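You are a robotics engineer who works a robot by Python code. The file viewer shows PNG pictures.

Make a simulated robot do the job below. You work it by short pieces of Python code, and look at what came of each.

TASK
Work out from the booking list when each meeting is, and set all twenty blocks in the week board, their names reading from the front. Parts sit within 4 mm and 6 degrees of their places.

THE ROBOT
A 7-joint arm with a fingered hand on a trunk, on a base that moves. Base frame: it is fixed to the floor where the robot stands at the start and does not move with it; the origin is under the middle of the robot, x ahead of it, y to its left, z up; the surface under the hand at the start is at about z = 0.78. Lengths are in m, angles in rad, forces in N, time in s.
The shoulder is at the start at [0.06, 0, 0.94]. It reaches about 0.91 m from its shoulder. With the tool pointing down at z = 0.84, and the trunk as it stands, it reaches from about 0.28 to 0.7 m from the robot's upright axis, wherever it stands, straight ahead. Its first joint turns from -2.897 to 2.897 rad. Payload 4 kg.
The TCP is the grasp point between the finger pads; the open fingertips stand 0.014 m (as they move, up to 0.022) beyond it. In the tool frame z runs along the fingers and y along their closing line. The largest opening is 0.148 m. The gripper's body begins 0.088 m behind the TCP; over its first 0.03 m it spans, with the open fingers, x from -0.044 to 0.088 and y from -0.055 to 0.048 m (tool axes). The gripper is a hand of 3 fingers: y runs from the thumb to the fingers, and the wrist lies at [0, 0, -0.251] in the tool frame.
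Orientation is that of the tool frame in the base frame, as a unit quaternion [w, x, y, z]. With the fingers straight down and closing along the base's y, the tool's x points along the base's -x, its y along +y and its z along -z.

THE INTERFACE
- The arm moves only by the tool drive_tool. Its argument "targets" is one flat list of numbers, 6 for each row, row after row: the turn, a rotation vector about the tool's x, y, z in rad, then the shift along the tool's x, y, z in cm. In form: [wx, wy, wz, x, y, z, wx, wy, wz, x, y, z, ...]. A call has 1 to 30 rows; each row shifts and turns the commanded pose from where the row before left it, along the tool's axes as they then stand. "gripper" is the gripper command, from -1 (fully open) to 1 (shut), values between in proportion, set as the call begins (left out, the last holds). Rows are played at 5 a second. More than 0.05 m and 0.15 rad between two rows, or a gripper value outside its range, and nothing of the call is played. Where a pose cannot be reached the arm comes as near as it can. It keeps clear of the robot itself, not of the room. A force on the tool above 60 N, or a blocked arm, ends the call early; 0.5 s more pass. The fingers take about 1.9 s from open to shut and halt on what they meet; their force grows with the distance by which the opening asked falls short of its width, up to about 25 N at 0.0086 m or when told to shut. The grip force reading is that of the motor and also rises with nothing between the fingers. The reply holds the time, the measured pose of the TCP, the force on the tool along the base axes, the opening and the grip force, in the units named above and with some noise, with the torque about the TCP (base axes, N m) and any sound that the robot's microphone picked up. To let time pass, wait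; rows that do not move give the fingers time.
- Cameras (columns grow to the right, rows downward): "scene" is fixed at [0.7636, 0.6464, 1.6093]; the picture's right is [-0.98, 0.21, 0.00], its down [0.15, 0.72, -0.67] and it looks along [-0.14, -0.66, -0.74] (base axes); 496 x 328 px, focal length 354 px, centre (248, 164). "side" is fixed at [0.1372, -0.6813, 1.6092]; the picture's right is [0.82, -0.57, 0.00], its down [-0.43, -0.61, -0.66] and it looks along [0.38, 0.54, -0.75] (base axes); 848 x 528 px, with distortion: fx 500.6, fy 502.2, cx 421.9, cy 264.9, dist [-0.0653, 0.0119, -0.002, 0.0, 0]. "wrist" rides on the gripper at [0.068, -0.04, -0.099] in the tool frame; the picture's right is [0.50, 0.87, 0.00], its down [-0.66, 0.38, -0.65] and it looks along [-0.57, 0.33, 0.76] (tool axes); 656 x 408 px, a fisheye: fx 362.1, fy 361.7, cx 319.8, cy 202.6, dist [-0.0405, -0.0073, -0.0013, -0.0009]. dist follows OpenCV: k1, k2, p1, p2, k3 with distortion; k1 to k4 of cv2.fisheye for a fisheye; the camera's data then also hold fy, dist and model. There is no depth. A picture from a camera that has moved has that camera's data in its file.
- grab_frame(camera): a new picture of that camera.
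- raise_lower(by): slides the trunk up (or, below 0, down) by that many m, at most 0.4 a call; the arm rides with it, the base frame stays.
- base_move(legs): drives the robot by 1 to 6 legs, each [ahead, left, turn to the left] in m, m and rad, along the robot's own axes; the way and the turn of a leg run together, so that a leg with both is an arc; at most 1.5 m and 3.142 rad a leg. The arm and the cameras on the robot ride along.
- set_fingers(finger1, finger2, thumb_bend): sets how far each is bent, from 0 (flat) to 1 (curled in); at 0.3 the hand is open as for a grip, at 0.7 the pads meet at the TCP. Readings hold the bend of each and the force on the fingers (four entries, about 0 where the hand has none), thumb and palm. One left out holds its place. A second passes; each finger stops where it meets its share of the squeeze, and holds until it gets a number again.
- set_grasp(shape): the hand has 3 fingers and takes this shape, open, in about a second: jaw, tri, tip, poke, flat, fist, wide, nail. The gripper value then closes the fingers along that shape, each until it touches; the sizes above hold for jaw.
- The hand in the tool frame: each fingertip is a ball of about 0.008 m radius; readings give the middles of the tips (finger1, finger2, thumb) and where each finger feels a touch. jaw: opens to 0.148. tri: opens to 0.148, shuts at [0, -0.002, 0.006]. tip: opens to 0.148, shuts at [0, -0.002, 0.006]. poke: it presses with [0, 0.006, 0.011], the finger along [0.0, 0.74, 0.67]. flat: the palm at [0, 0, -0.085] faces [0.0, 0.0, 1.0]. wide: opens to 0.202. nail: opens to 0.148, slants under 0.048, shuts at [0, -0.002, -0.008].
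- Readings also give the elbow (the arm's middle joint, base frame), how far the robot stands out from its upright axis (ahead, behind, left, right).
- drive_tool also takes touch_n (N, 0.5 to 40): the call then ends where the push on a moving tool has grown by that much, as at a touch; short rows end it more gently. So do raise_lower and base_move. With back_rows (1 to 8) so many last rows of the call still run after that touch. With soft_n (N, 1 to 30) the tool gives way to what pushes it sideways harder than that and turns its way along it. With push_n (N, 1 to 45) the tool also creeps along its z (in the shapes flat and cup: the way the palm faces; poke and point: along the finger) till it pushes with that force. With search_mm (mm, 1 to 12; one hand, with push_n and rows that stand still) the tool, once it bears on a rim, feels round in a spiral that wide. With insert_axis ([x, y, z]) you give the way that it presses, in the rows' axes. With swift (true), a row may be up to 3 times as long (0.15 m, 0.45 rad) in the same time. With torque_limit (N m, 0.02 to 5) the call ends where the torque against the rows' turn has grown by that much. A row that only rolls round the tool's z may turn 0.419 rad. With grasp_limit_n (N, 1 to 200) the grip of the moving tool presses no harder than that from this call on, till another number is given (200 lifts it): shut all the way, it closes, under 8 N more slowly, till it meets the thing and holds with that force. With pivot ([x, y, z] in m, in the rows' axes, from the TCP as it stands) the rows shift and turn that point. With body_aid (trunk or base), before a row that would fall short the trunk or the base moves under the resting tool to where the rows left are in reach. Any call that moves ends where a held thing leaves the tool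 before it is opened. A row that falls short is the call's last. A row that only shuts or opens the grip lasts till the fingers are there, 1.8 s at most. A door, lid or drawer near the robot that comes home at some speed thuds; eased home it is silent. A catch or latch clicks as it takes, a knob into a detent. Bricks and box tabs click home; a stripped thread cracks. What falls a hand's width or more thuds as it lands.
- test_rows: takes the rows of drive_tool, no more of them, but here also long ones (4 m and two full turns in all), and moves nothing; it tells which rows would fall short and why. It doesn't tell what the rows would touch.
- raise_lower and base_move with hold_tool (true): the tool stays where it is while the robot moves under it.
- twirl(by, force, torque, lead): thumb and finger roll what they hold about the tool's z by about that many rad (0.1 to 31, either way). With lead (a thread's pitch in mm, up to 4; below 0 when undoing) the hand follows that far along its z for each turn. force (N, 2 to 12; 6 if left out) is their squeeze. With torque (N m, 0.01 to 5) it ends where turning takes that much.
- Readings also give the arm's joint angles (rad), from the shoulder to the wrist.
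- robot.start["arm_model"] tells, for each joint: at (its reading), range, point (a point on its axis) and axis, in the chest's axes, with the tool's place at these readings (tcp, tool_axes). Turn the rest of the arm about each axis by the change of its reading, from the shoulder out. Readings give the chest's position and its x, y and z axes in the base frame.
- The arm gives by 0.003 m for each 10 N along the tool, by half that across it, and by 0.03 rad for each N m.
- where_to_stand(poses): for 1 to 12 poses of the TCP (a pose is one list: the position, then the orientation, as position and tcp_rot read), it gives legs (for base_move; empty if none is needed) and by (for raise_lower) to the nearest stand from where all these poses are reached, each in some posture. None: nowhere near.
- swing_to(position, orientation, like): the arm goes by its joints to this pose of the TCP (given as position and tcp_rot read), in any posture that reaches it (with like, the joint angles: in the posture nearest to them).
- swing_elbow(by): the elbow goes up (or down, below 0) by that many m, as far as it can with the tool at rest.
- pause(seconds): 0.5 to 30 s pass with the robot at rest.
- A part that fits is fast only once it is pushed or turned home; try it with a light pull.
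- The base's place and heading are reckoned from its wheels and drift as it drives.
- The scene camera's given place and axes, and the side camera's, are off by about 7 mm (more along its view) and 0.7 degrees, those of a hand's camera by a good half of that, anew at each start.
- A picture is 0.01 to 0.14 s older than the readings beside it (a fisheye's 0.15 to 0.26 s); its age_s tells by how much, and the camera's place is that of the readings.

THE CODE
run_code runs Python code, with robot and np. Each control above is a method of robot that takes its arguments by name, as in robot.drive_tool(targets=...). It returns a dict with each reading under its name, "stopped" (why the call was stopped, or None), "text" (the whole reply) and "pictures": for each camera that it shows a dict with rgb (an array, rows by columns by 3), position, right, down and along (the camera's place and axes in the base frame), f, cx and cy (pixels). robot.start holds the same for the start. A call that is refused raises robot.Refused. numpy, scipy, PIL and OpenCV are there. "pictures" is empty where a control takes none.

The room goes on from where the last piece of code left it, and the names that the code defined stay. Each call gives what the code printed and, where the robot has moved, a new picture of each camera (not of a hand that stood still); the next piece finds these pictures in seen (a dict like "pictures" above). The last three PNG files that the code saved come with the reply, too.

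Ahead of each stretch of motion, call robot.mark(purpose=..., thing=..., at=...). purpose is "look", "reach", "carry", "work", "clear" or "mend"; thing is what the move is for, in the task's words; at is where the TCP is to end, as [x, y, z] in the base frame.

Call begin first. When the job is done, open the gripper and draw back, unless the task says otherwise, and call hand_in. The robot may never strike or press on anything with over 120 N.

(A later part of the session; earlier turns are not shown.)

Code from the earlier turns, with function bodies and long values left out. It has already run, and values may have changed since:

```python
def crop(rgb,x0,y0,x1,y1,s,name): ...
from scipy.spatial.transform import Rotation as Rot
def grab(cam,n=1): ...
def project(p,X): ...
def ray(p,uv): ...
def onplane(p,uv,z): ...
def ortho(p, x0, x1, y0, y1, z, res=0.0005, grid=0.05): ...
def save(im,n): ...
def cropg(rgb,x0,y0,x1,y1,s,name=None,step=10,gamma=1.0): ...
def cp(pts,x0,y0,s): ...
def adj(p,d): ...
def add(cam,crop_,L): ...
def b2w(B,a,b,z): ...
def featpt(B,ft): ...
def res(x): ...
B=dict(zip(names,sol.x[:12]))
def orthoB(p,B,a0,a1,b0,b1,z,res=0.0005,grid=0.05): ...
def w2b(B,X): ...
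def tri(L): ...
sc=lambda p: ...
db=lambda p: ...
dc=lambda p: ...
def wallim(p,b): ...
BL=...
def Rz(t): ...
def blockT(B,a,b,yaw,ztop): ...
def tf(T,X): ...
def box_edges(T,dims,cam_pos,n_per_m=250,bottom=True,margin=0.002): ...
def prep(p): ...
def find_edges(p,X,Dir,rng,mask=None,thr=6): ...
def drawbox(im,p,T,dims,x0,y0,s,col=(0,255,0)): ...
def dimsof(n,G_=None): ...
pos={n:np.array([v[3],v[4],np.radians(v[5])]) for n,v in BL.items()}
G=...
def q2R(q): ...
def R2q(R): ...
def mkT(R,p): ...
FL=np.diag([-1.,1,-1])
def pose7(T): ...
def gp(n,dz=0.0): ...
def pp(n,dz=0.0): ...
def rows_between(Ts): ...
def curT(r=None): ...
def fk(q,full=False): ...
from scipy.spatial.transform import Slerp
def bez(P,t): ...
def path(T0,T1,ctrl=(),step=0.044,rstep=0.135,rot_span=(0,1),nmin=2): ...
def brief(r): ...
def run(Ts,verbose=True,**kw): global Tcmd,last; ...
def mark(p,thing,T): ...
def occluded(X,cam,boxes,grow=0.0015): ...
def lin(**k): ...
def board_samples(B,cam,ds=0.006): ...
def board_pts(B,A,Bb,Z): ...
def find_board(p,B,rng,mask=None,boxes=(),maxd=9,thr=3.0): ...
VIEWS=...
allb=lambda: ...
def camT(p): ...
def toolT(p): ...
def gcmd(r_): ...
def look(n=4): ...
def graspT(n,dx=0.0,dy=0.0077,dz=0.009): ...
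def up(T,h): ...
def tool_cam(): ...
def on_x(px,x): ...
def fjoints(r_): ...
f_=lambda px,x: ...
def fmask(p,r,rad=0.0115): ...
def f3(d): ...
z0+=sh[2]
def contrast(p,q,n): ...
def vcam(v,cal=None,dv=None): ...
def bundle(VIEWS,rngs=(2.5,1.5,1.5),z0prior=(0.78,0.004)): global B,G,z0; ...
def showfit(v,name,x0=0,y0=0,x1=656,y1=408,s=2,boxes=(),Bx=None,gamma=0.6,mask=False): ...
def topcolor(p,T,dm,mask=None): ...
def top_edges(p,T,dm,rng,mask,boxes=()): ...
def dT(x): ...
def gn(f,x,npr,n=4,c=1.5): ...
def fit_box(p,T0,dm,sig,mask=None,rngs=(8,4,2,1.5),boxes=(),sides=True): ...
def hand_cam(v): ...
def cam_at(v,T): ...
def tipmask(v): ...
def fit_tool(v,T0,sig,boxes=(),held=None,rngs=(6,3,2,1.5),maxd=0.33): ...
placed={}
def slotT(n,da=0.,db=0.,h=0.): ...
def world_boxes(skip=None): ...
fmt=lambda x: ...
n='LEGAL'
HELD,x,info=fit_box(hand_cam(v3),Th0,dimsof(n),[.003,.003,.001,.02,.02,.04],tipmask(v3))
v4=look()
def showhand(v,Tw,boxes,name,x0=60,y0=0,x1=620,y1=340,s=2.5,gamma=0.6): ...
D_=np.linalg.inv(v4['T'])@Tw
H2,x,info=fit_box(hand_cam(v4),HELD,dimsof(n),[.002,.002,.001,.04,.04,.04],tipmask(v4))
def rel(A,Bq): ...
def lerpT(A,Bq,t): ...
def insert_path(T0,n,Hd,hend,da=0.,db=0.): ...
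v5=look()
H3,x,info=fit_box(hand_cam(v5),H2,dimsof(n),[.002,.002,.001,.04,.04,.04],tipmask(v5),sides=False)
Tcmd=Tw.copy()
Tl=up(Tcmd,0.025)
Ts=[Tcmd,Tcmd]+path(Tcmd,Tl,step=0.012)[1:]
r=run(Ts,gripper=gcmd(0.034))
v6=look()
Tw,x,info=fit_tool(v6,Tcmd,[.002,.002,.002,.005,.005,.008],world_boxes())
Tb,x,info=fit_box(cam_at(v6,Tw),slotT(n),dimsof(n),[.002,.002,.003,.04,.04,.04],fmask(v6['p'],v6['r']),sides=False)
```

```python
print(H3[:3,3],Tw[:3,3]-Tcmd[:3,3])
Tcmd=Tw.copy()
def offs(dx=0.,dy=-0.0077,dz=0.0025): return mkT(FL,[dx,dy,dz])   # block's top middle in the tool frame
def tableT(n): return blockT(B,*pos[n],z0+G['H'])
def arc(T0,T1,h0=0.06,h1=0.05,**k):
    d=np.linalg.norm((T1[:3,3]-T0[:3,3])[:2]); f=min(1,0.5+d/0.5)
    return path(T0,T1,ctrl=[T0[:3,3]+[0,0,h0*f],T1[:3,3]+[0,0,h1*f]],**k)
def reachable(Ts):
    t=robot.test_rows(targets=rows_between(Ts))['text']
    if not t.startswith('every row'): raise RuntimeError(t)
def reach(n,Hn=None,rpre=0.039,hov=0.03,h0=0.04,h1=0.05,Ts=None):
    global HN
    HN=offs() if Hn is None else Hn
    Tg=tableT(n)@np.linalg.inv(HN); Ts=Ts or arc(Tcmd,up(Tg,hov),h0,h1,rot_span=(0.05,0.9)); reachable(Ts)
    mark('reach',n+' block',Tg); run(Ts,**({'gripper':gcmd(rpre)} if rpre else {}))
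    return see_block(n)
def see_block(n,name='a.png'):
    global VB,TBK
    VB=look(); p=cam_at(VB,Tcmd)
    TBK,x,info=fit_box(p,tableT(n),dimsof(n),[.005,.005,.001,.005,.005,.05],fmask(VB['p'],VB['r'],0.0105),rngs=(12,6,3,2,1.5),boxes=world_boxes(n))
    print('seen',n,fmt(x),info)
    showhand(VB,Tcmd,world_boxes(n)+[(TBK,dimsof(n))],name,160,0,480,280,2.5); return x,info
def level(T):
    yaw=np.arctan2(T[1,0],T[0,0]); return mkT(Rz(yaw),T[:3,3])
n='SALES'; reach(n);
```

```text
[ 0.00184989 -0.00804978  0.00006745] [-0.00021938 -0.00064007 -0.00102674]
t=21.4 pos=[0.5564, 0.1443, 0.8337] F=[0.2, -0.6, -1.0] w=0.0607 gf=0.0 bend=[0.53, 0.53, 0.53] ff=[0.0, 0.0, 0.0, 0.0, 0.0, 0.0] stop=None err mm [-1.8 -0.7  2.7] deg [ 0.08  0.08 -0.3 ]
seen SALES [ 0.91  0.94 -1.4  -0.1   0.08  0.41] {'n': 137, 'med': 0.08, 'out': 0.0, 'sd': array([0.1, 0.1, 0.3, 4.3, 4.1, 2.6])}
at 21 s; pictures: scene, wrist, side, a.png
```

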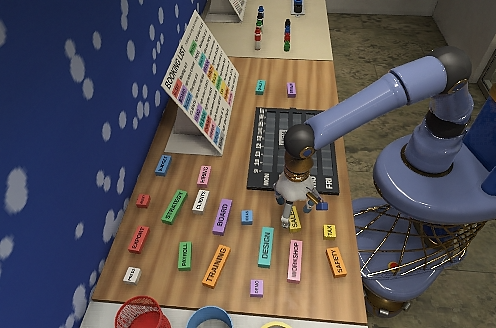

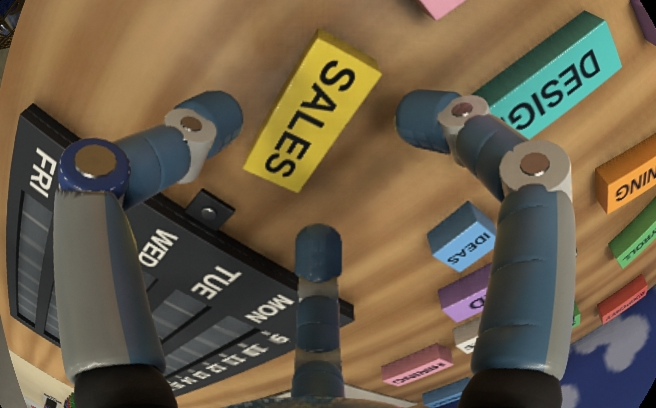

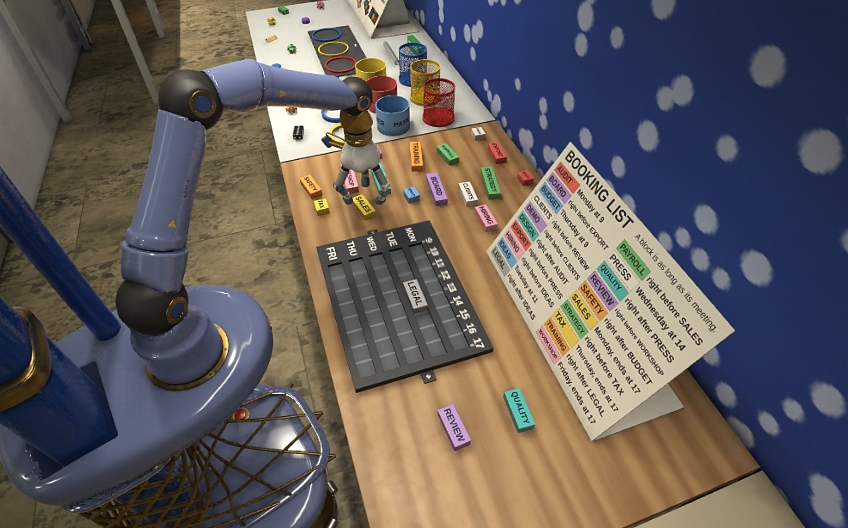

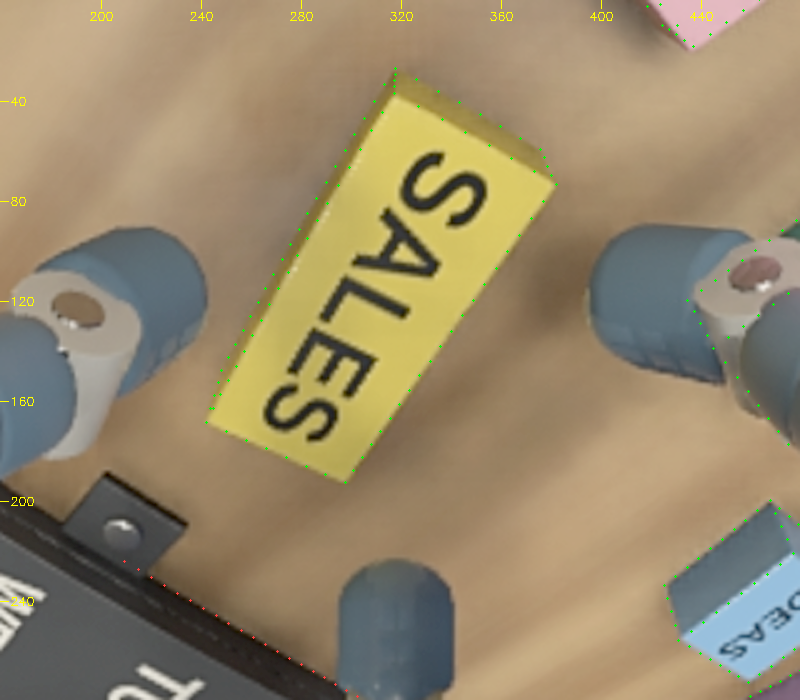

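```python
def descend(n,Hn=None):
    global HN
    if Hn is not None: HN=Hn
    Tg=level(TBK)@np.linalg.inv(HN); Ts=path(Tcmd,Tg,ctrl=[Tg[:3,3]+[0,0,0.022]],step=0.013,rot_span=(0,0.6))
    mark('reach',n+' block',Tg); run(Ts,False)
def close(n,r_=0.0275):
    r=run([Tcmd,Tcmd],gripper=gcmd(r_),grasp_limit_n=8); print('tips',r['fingertips'],'touch',r.get('touch')); return r
def see_held(n,H0,sig=(.002,.002,.001,.04,.04,.04)):
    global VH
    VH=look(); H,x,info=fit_box(hand_cam(VH),H0,dimsof(n),sig,tipmask(VH)); print('held',fmt(x),info,'z',round(H[2,3],4)); return H
def hover_h(n):
    same=[m for m in placed if BL[m][1]==BL[n][1] and (BL[m][2]+BL[m][0]==BL[n][2] or BL[n][2]+BL[n][0]==BL[m][2])]
    return 0.025 if (same or len(placed)>3) else 0.021
def carry(n,da=0.,db=0.,h0=0.09,h1=0.05,Ts=None):
    global HELD
    HELD=see_held(n,HN)
    Tp=slotT(n,da,db,hover_h(n))@np.linalg.inv(HN); Tp[:3,3]+=Tp[:3,:3]@(HN[:3,3]-HELD[:3,3])
    Ts=Ts or arc(Tcmd,Tp,h0,h1,rot_span=(0.1,0.9),step=0.04); reachable(Ts)
    mark('carry',n+' block',up(Tp,-0.02)); r=run(Ts); print('tips',r['fingertips'],'touch',r.get('touch'))
    see_slot(n)
def neighbours(v,Tw,n,held=None):
    p=cam_at(v,Tw); m=fmask(v['p'],v['r']); out={}
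    for k in placed:
        if k!=n and BL[k][1]==BL[n][1] and (BL[k][2]+BL[k][0]==BL[n][2] or BL[n][2]+BL[n][0]==BL[k][2]):
            try:
                Tb,x,info=fit_box(p,placed[k],dimsof(k),[.001,.001,.0003,.003,.003,.01],m,rngs=(4,2,1.5),boxes=world_boxes(k)+([held] if held else []),sides=False)
                print('  neighbour',k,rel(slotT(k),Tb),'was',rel(slotT(k),placed[k])[:2],'n',info['n'],'sd',info['sd'][:2]); out[k]=Tb
            except Exception as e: print('  neighbour',k,'not seen')
    return out
def see_slot(n,name='a.png',sig=(.003,.003,.002,.005,.005,.008),rngs=(8,4,2,1.5)):
    global HELD,Tcmd,NB
    HELD=see_held(n,HELD)
    Tw,x,info=fit_tool(VH,Tcmd,sig,world_boxes(n),(HELD,dimsof(n)),rngs); print('tool',fmt(x),info); Tcmd=Tw
    print('block in slot frame',rel(slotT(n),Tw@HELD))
    NB=neighbours(VH,Tw,n,(Tw@HELD,dimsof(n)))
    showhand(VH,Tw,world_boxes(n)+[(Tw@HELD,dimsof(n))],name,120,0,520,320,2.5)
HN=offs(dz=0.002)
descend(n); close(n); carry(n)
```

```text
t=24.2 pos=[0.5593, 0.1438, 0.8003] F=[0.9, 0.2, 0.5] w=0.0400 gf=5.7 bend=[0.63, 0.63, 0.58] ff=[3.7, 3.8, 0.0, 0.0, 7.5, 0.0] stop=None err mm [ 0.2 -0.3  1.2] deg [ 0.08  0.08 -0.14]
tips [[0.0176, 0.0117, 0.0038], [-0.0175, 0.0134, 0.0044], [0.0001, -0.0278, 0.005]] touch [[0.0177, 0.0072, 0.0067], [-0.0183, 0.009, 0.0063], [-0.0007, -0.023, 0.0045]]
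held [ 0.16 -0.32  1.07  1.18 -0.37  0.12] {'n': 82, 'med': 0.12, 'out': 0.0, 'sd': array([0.2, 0.1, 0.4, 8.9, 6.4, 2.9])} z 0.0009
t=27.5 pos=[0.5131, -0.2771, 0.829] F=[0.7, 0.6, -0.5] w=0.0386 gf=1.0 bend=[0.61, 0.61, 0.59] ff=[0.5, 0.7, 0.1, 0.0, 1.3, 0.1] stop=None err mm [-2.7 -1.6  1.2] deg [ 0.23 -0.12 -0.04]
tips [[0.0218, 0.014, 0.0052], [-0.0208, 0.014, 0.0051], [-0.0004, -0.0291, 0.0065]] touch [[0.0221, 0.0084, 0.0055], [-0.0212, 0.0076, 0.0052], [0.0004, -0.0226, 0.0058]]
held [-0.36  0.48 -1.2  -1.14 -0.17 -0.22] {'n': 78, 'med': 0.11, 'out': 0.0, 'sd': array([0.2, 0.1, 0.4, 8.5, 7.1, 3.2])} z 0.0021
tool [-0.36 -0.96 -0.57  0.04  0.08  0.03] {'n': 139, 'med': 0.13, 'out': 0.0, 'sd': array([0.2, 0.2, 0.2, 2.1, 3.5, 1.8])}
block in slot frame [-0.   -0.46 20.38  0.01 -0.46 -0.13]
at 28 s; pictures: scene, wrist, side, a.png
```

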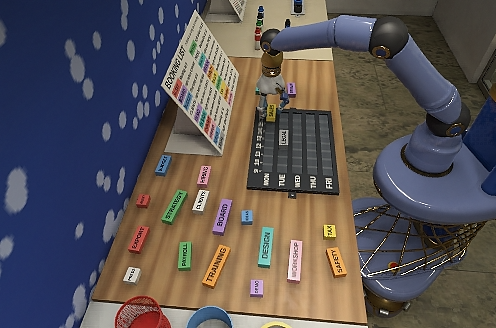

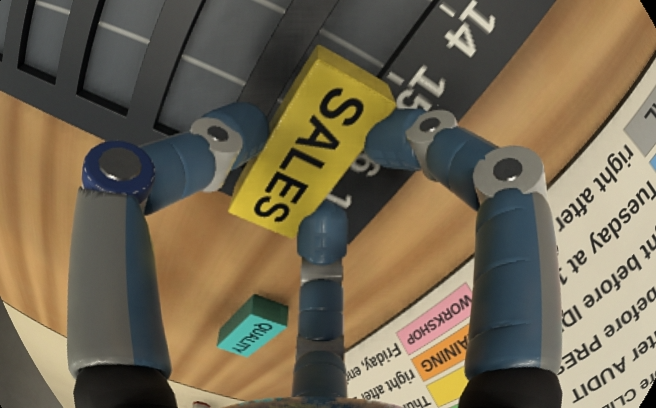

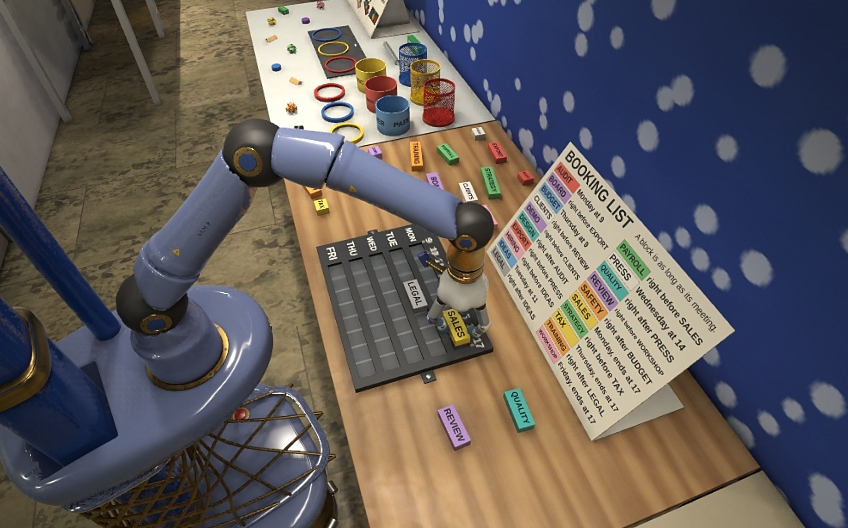

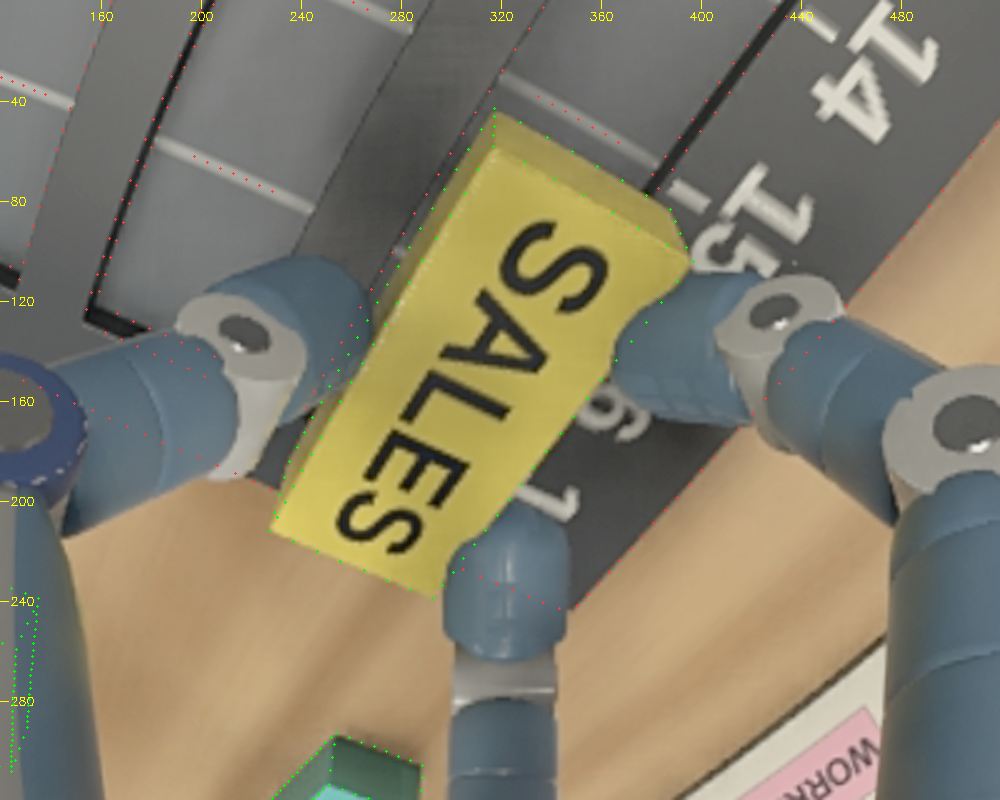

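```python
def insert_path(T0,n,Hd,hend,da_of,db=0.):
    """da_of(h): offset along the row at the height h over the slot's floor"""
    iH=np.linalg.inv(Hd); h0=(np.linalg.inv(slotT(n))@T0@Hd)[2,3]
    hs=[h0-0.0007,h0-0.003]
    while hs[-1]-0.0035>0.0075: hs.append(hs[-1]-0.0035)
    k=max(1,int(np.ceil((hs[-1]-hend)/0.002))); hs+=list(np.linspace(hs[-1],hend,k+1)[1:])
    Ts=[T0]
    for i,h in enumerate(hs):
        Te=slotT(n,da_of(h),db,h)@iH; T=lerpT(T0,Te,0.7) if i==0 else Te; T[2,3]=Te[2,3]; Ts.append(T)
    return Ts
def insert(n,hend,da_pts=((0,0),),db=0.,name='b.png',touch=2.0):
    global Tcmd,HELD,INS
    hp=np.array(sorted(da_pts))/1000
    Ts=insert_path(Tcmd,n,HELD,hend,lambda h:np.interp(h,hp[:,0],hp[:,1]),db)
    mark('carry',n+' block',Ts[-1]); r=run(Ts,touch_n=touch); print('touch',r.get('touch'))
    v=look(); T0=Ts[-1].copy()
    if r['stopped']: T0[2,3]=max(T0[2,3],0.5*(v['T'][2,3]+r['position'][2])-ZOFF)
    H,x,info=fit_box(hand_cam(v),HELD,dimsof(n),[.002,.002,.001,.04,.04,.04],tipmask(v),sides=False); print('held',fmt(x),info)
    Tw,x,info=fit_tool(v,T0,[.002,.002,.003,.005,.005,.008],world_boxes(n),(H,dimsof(n)),(10,5,3,1.5) if r['stopped'] else (4,2,1.5)); print('tool',fmt(x),info)
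    HELD=H; Tcmd=Tw; INS=rel(slotT(n),Tw@H); print('block in slot frame',INS)
    showhand(v,Tw,world_boxes(n)+[(Tw@H,dimsof(n))],name,180,10,480,290,3); return INS
ZOFF=0.0
def release(n,ropen=0.034,shift=0.0,lift=0.025,name='c.png',rise=0.0):
    global Tcmd
    T1=up(Tcmd@mkT(np.eye(3),[0,-shift,0]),rise); Tl=up(T1,lift); Ts=[Tcmd,T1]+path(T1,Tl,step=0.012)[1:]
    mark('clear',n+' block',Tl); r=run(Ts,**({'gripper':gcmd(ropen)} if ropen else {}))
    check(n,name)
def check(n,name='c.png'):
    global Tcmd
    v=look(); placed[n]=slotT(n)
    Tw,x,info=fit_tool(v,Tcmd,[.002,.002,.002,.005,.005,.008],world_boxes()); print('tool',fmt(x),info); Tcmd=Tw
    Tb,x,info=fit_box(cam_at(v,Tw),slotT(n),dimsof(n),[.002,.002,.003,.08,.06,.04],fmask(v['p'],v['r']),sides=False); print('PLACED',n,fmt(x),info)
    Tb,x,info=fit_box(cam_at(v,Tw),slotT(n),dimsof(n),[.002,.002,.0002,.002,.002,.04],fmask(v['p'],v['r']),sides=False); print('  if flat',fmt(x),info['med'],info['out'])
    placed[n]=Tb; placed.update(neighbours(v,Tw,n))
    showhand(v,Tw,world_boxes(),name,140,0,500,300,3)
insert(n,0.0012,[(6,-0.6),(2,0.4)])
```

```text
t=29.8 pos=[0.514, -0.2764, 0.812] F=[-1.1, 0.1, -0.3] w=0.0392 gf=0.8 bend=[0.61, 0.61, 0.59] ff=[0.7, 0.8, 0.0, 0.1, 2.6, 0.1] stop=None err mm [-1.1 -0.3  2.8] deg [-0.37  0.09 -0.15]
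touch [[0.0223, 0.008, 0.0052], [-0.0208, 0.0078, 0.0049], [-0.0009, -0.0266, 0.0101]]
held [ 0.01 -0.34  0.21  0.73  0.52 -0.  ] {'n': 66, 'med': 0.08, 'out': 0.0, 'sd': array([ 0.2,  0.1,  0.5, 14.3,  8.3,  2.9])}
tool [ 0.83 -0.05 -0.29 -0.1  -0.33  0.12] {'n': 123, 'med': 0.14, 'out': 0.0, 'sd': array([0.2, 0.1, 0.2, 2. , 2.7, 1.8])}
block in slot frame [-0.42 -0.39  1.69  0.84  0.19 -0.12]
at 30 s; pictures: scene, wrist, side, b.png
```

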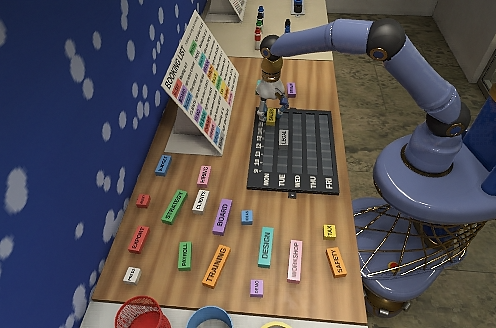

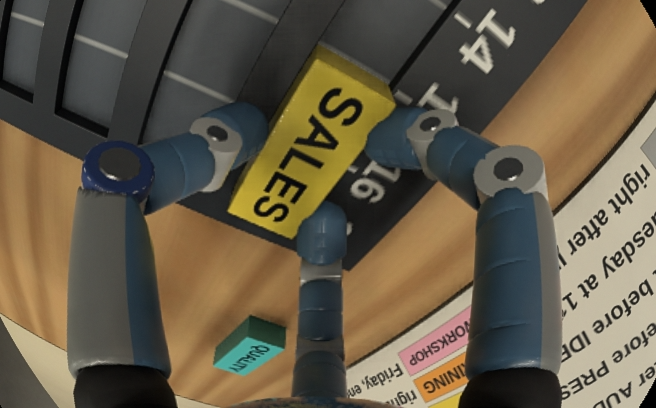

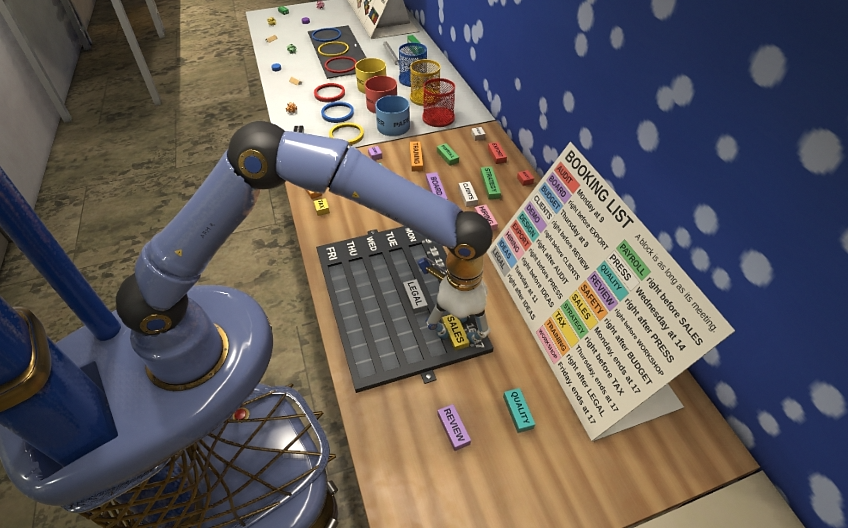

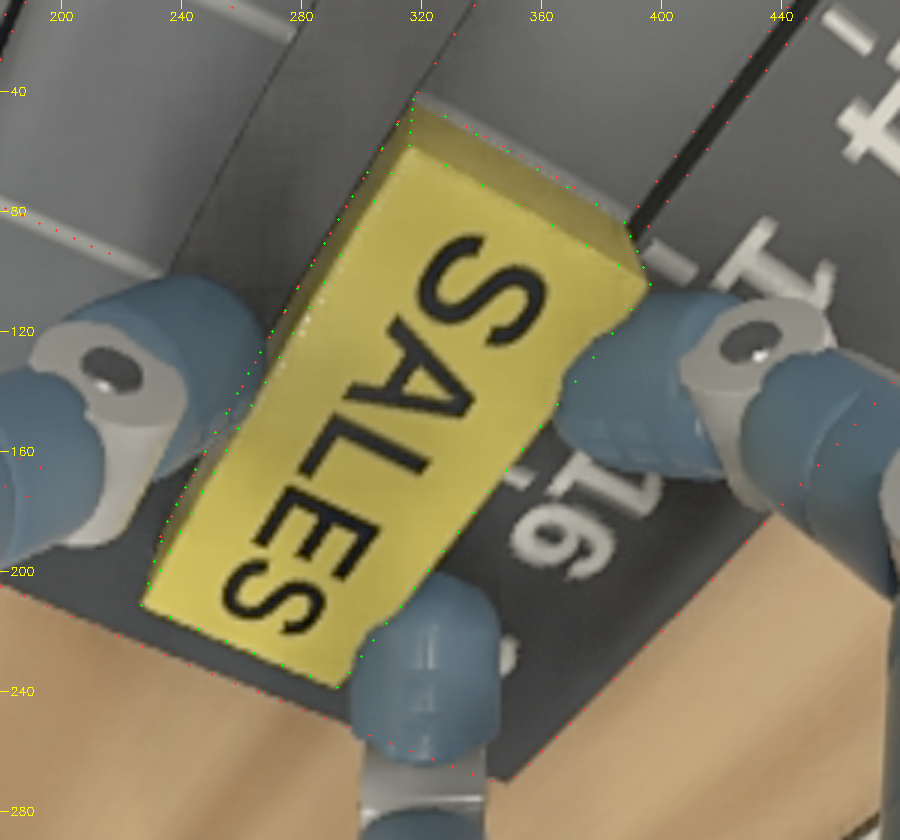

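```python
release(n,0.034)
n='QUALITY'; reach(n,offs(dz=0.002));
```

```text
t=32.1 pos=[0.5147, -0.2761, 0.8355] F=[-0.1, -0.4, -0.3] w=0.0528 gf=0.0 bend=[0.56, 0.56, 0.56] ff=[0.1, 0.1, 0.0, 0.1, 0.0, 0.0] stop=None err mm [-0.6 -0.8  1. ] deg [-0.02  0.09 -0.03]
tool [-0.35  0.45  0.85 -0.04 -0.15  0.05] {'n': 135, 'med': 0.15, 'out': 0.0, 'sd': array([0.3, 0.2, 0.2, 2.1, 3.3, 2. ])}
PLACED SALES [-0.51 -0.32  0.39 -0.34 -0.04 -0.17] {'n': 85, 'med': 0.08, 'out': 0.0, 'sd': array([ 0.2,  0.1,  0.6, 18.1, 10. ,  3.3])}
  if flat [-0.38 -0.26  0.1   0.   -0.03 -0.16] 0.11 0.0
t=33.9 pos=[0.5061, -0.4667, 0.8305] F=[0.7, -0.4, -0.3] w=0.0613 gf=0.1 bend=[0.53, 0.53, 0.53] ff=[0.1, 0.1, 0.1, 0.0, 0.0, 0.0] stop=None err mm [-3.6 -1.3 -0. ] deg [ 0.8  -0.14  0.17]
seen QUALITY [-0.19  1.61 -1.52 -0.14 -0.2   0.06] {'n': 137, 'med': 0.16, 'out': 0.0, 'sd': array([0.1, 0.1, 0.3, 4.3, 4.2, 2.7])}
at 34 s; pictures: scene, wrist, side, c.png, a.png
```

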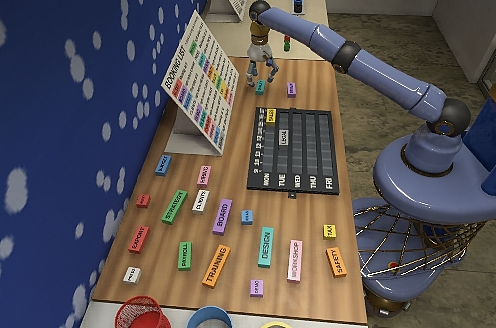

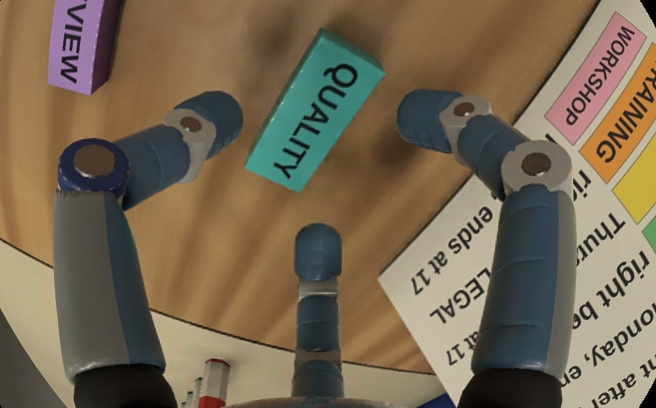

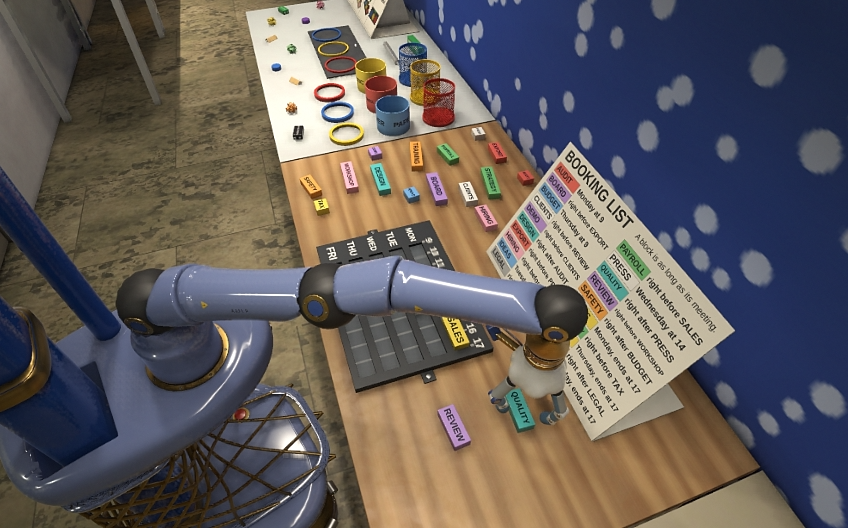

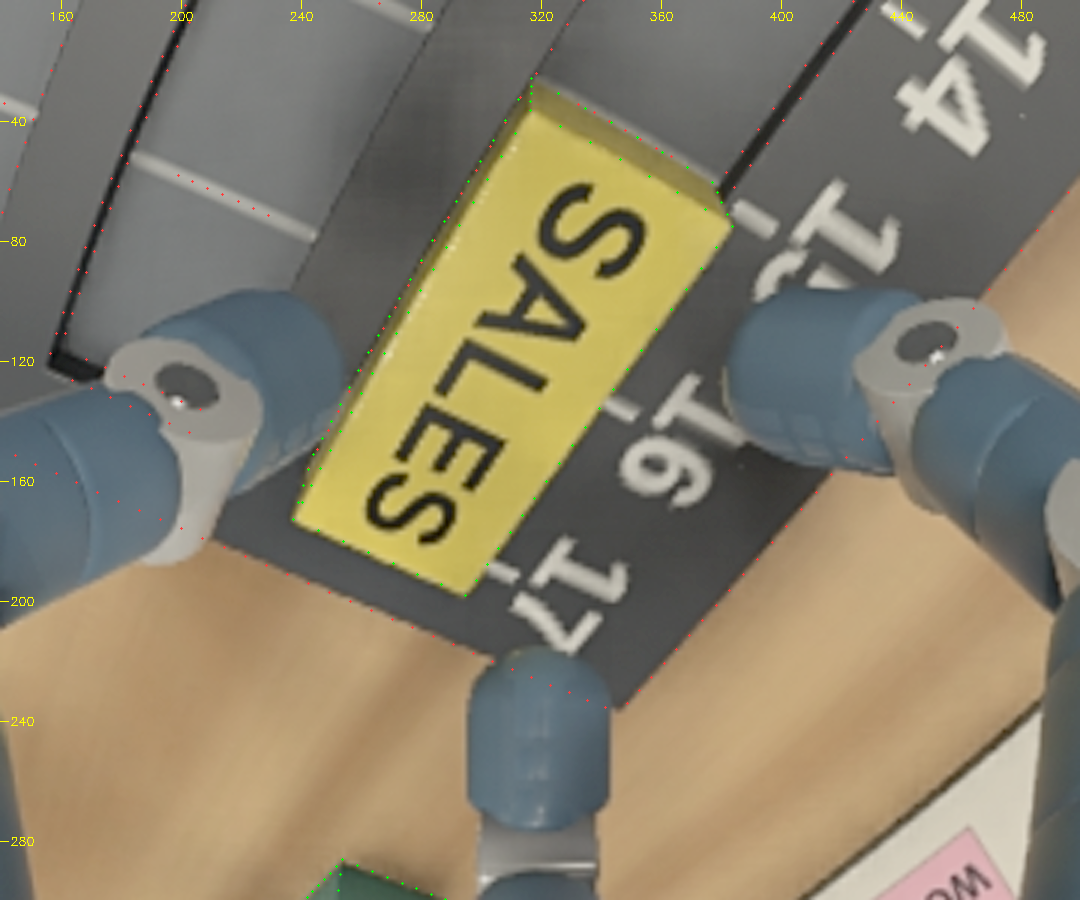

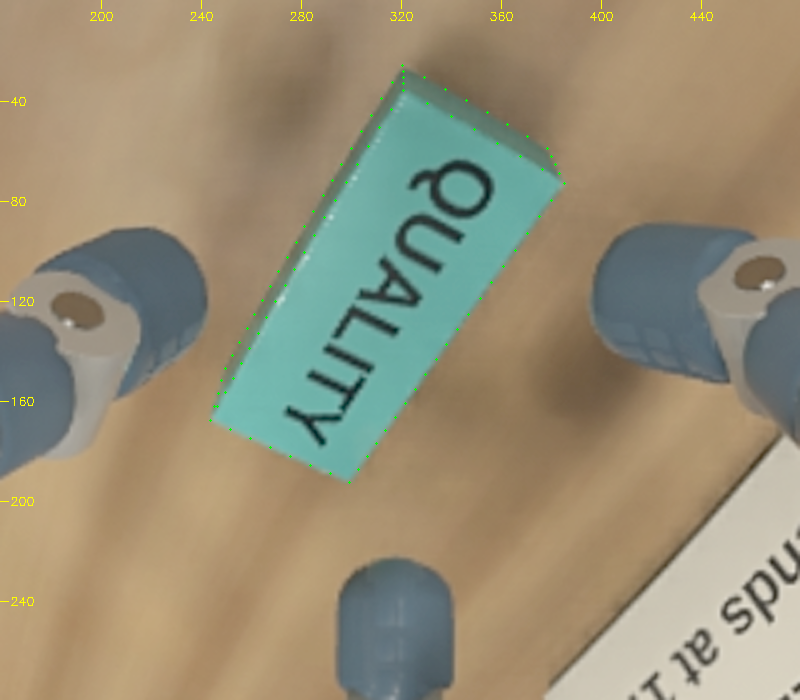

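```python
def close(n,r_=0.0265,lim=5):
    r=run([Tcmd,Tcmd],gripper=gcmd(r_),grasp_limit_n=lim); print('tips',r['fingertips'],'touch',r.get('touch')); return r
descend(n); close(n); carry(n,da=-0.0006)
```

```text
t=36.5 pos=[0.511, -0.4675, 0.7979] F=[0.3, 0.0, -0.2] w=0.0419 gf=5.1 bend=[0.62, 0.62, 0.58] ff=[1.6, 2.1, 0.0, 0.0, 3.7, 0.1] stop=None err mm [-0.3 -1.8 -1.1] deg [ 0.7  -0.21  0.11]
tips [[0.0216, 0.0128, 0.0043], [-0.0209, 0.0131, 0.0038], [-0.0002, -0.0291, 0.0052]] touch [[0.0208, 0.007, 0.0044], [-0.0206, 0.0065, 0.0049], [-0.0002, -0.0226, 0.0054]]
held [-0.48 -0.68  2.02  0.14 -1.18 -0.19] {'n': 84, 'med': 0.14, 'out': 0.0, 'sd': array([0.2, 0.1, 0.4, 8.3, 6.7, 3.2])} z -0.0
t=38.9 pos=[0.4261, -0.2495, 0.8276] F=[-0.4, 0.2, -0.1] w=0.0405 gf=4.8 bend=[0.62, 0.62, 0.58] ff=[2.3, 2.4, 0.1, 0.0, 4.7, 0.1] stop=None err mm [-1.8 -0.   0.7] deg [ 0.57 -0.   -0.3 ]
tips [[0.0209, 0.0121, 0.0048], [-0.0199, 0.0122, 0.0049], [-0.0002, -0.029, 0.0061]] touch [[0.0208, 0.0068, 0.0051], [-0.0197, 0.007, 0.005], [-0.0001, -0.0232, 0.0058]]
held [-0.22 -0.34  0.04  0.32 -0.33  0.  ] {'n': 92, 'med': 0.11, 'out': 0.0, 'sd': array([0.1, 0.1, 0.3, 7.9, 6.2, 2.7])} z -0.0001
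tool [-0.83  0.5  -3.68  0.01  0.34  0.31] {'n': 198, 'med': 0.15, 'out': 0.0, 'sd': array([0.2, 0.1, 0.1, 1.5, 1.9, 1.1])}
block in slot frame [-0.04  0.16 24.72  0.45 -1.17 -0.5 ]
at 39 s; pictures: scene, wrist, side, a.png
```

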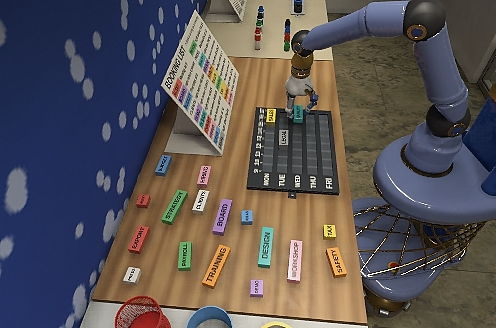

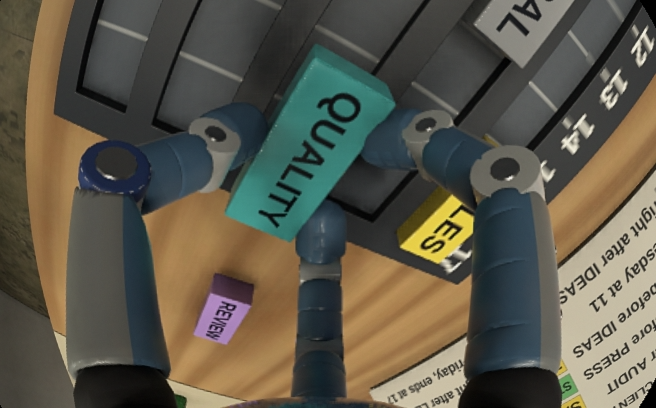

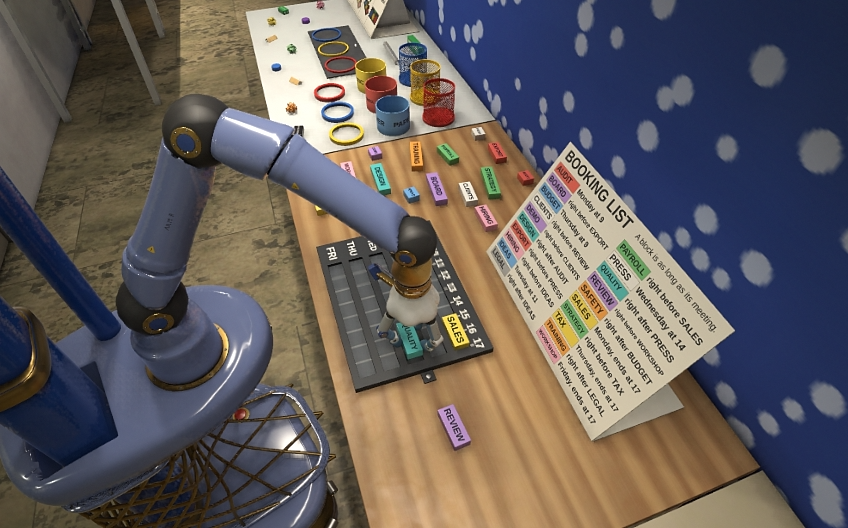

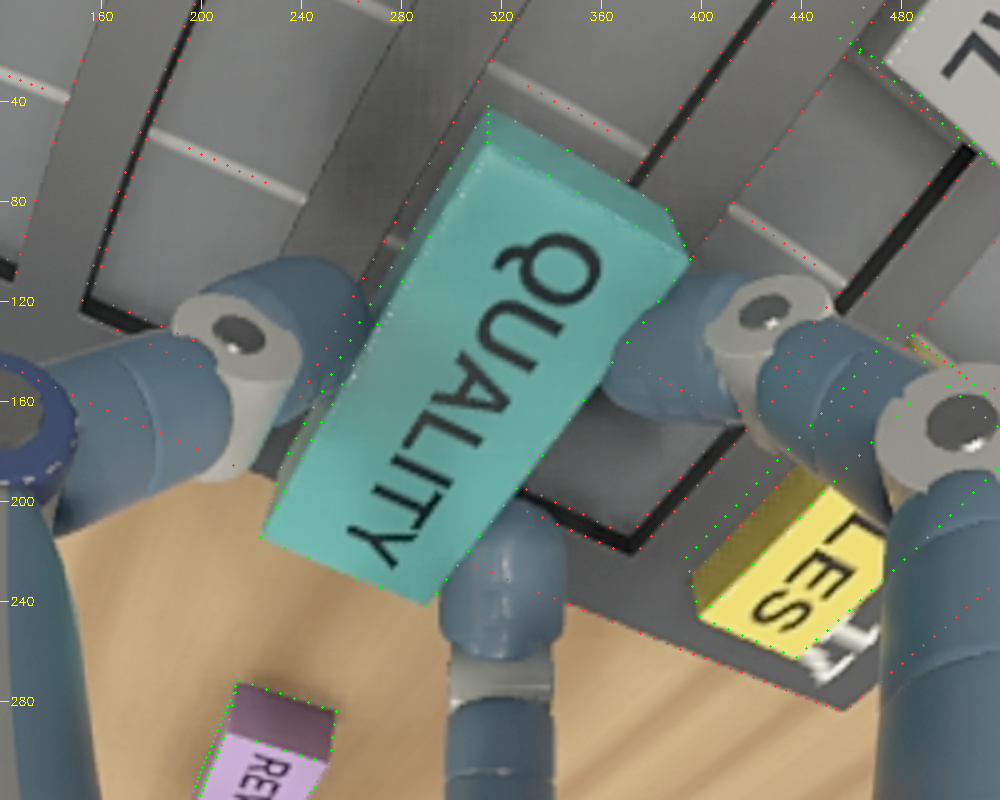

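```python
def hrib(): return max(0.0008,0.0151-(G['H']-B['dep'])-HELD[2,3]-0.0002)
print(hrib())
insert(n,hrib(),[(6.5,-0.6),(4,0.7)])
```

```text
0.003585206765519783
t=41.2 pos=[0.4262, -0.2491, 0.8104] F=[0.1, 0.0, 0.5] w=0.0405 gf=4.9 bend=[0.62, 0.62, 0.58] ff=[2.6, 3.9, 0.0, 0.0, 5.3, 0.0] stop=stopped in row 9: the force on the tool changed by as much as was asked; the commanded pose now lies on the row's line, as far along as the tool got err mm [-1.6  1.9  1.1] deg [-0.09  0.1   0.09]
touch [[0.0213, 0.0075, 0.0059], [-0.02, 0.0074, 0.0075], [0.0003, -0.0226, 0.0057]]
held [-0.04 -0.27  0.15  0.16  1.01  0.12] {'n': 66, 'med': 0.14, 'out': 0.0, 'sd': array([ 0.2,  0.1,  0.5, 14. ,  7.9,  2.9])}
tool [ 1.41 -0.27  1.79  0.11 -0.18 -0.02] {'n': 180, 'med': 0.19, 'out': 0.01, 'sd': array([0.1, 0.1, 0.1, 1.4, 1.7, 1.2])}
block in slot frame [-0.8  -0.56  3.39  0.04  0.83  0.14]
at 41 s; pictures: scene, wrist, side, b.png
```

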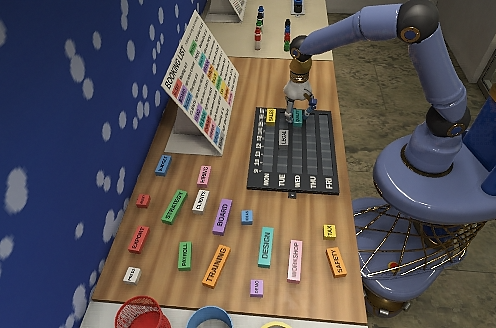

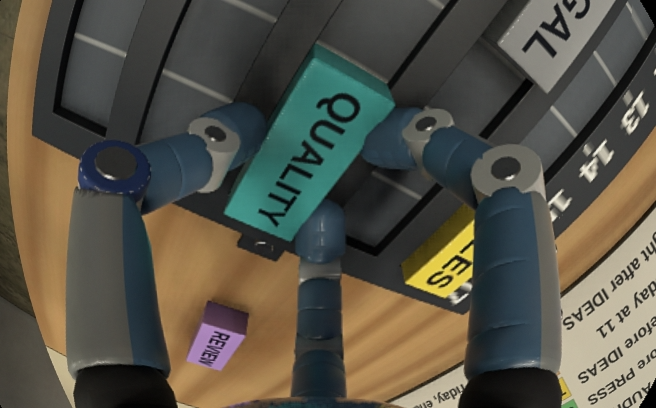

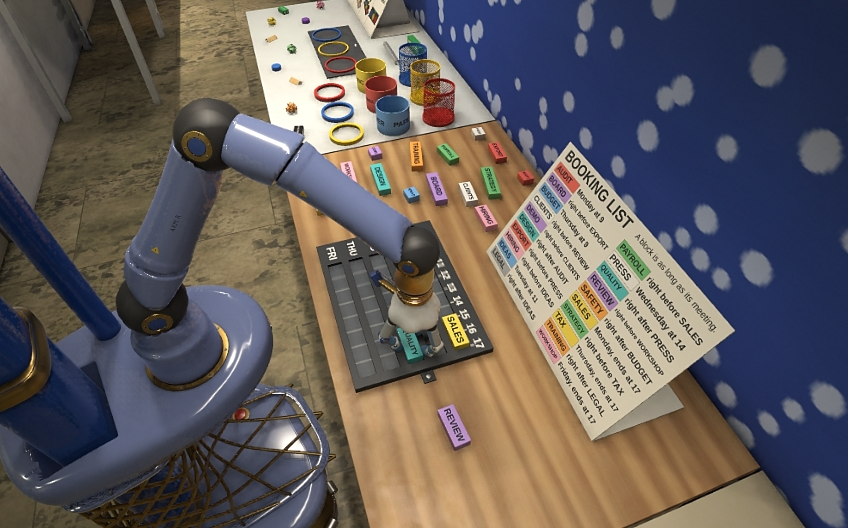

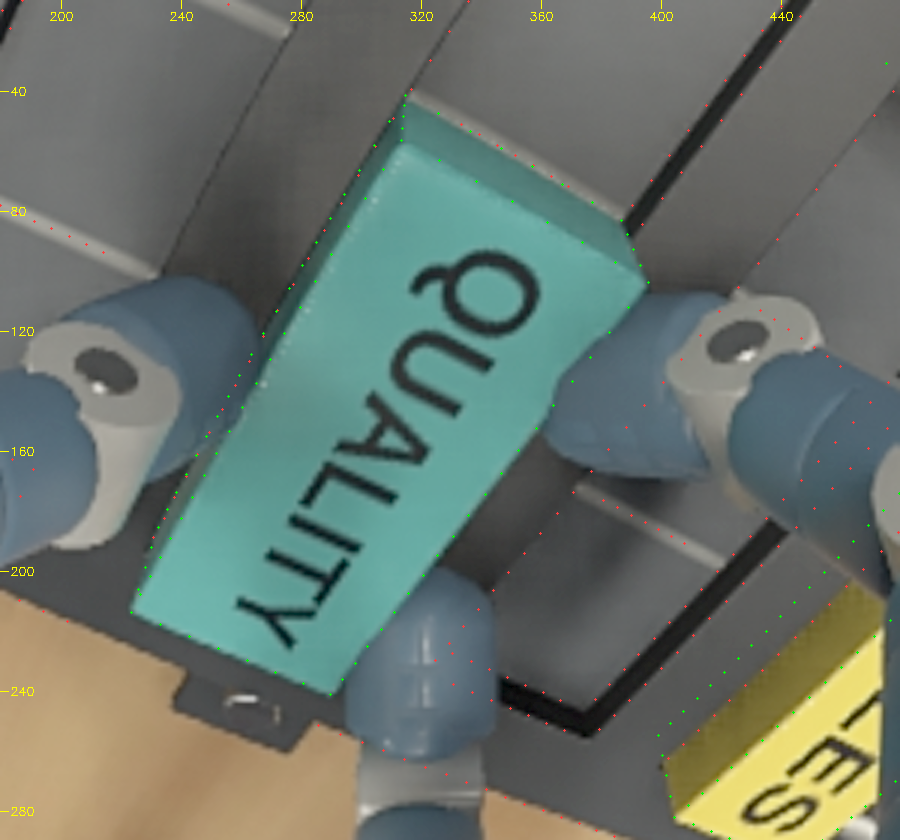

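```python
release(n,0.034)
S2=grab('scene',4); D2=grab('side',4)
cropg(D2['rgb'],340,30,500,150,7,'a.png',10,0.8); cropg(S2['rgb'],90,260,330,328,6,'b.png',10,0.8);
```

```text
t=43.4 pos=[0.4263, -0.2488, 0.836] F=[0.2, -0.3, 1.2] w=0.0526 gf=0.1 bend=[0.56, 0.56, 0.55] ff=[0.1, 0.0, 0.0, 0.1, 0.1, 0.1] stop=None err mm [-1.7  0.7  2. ] deg [ 0.05 -0.06  0.06]
tool [ 0.63 -0.86  1.76 -0.04  0.   -0.02] {'n': 199, 'med': 0.16, 'out': 0.0, 'sd': array([0.2, 0.1, 0.1, 1.5, 1.8, 1.1])}
PLACED QUALITY [-0.72 -0.44  0.35 -0.17 -0.02  0.26] {'n': 85, 'med': 0.09, 'out': 0.01, 'sd': array([ 0.2,  0.1,  0.6, 18.9, 10.2,  3.3])}
  if flat [-0.61 -0.38  0.09  0.   -0.02  0.27] 0.1 0.01
at 43 s; pictures: scene, wrist, side, c.png, a.png, b.png
```

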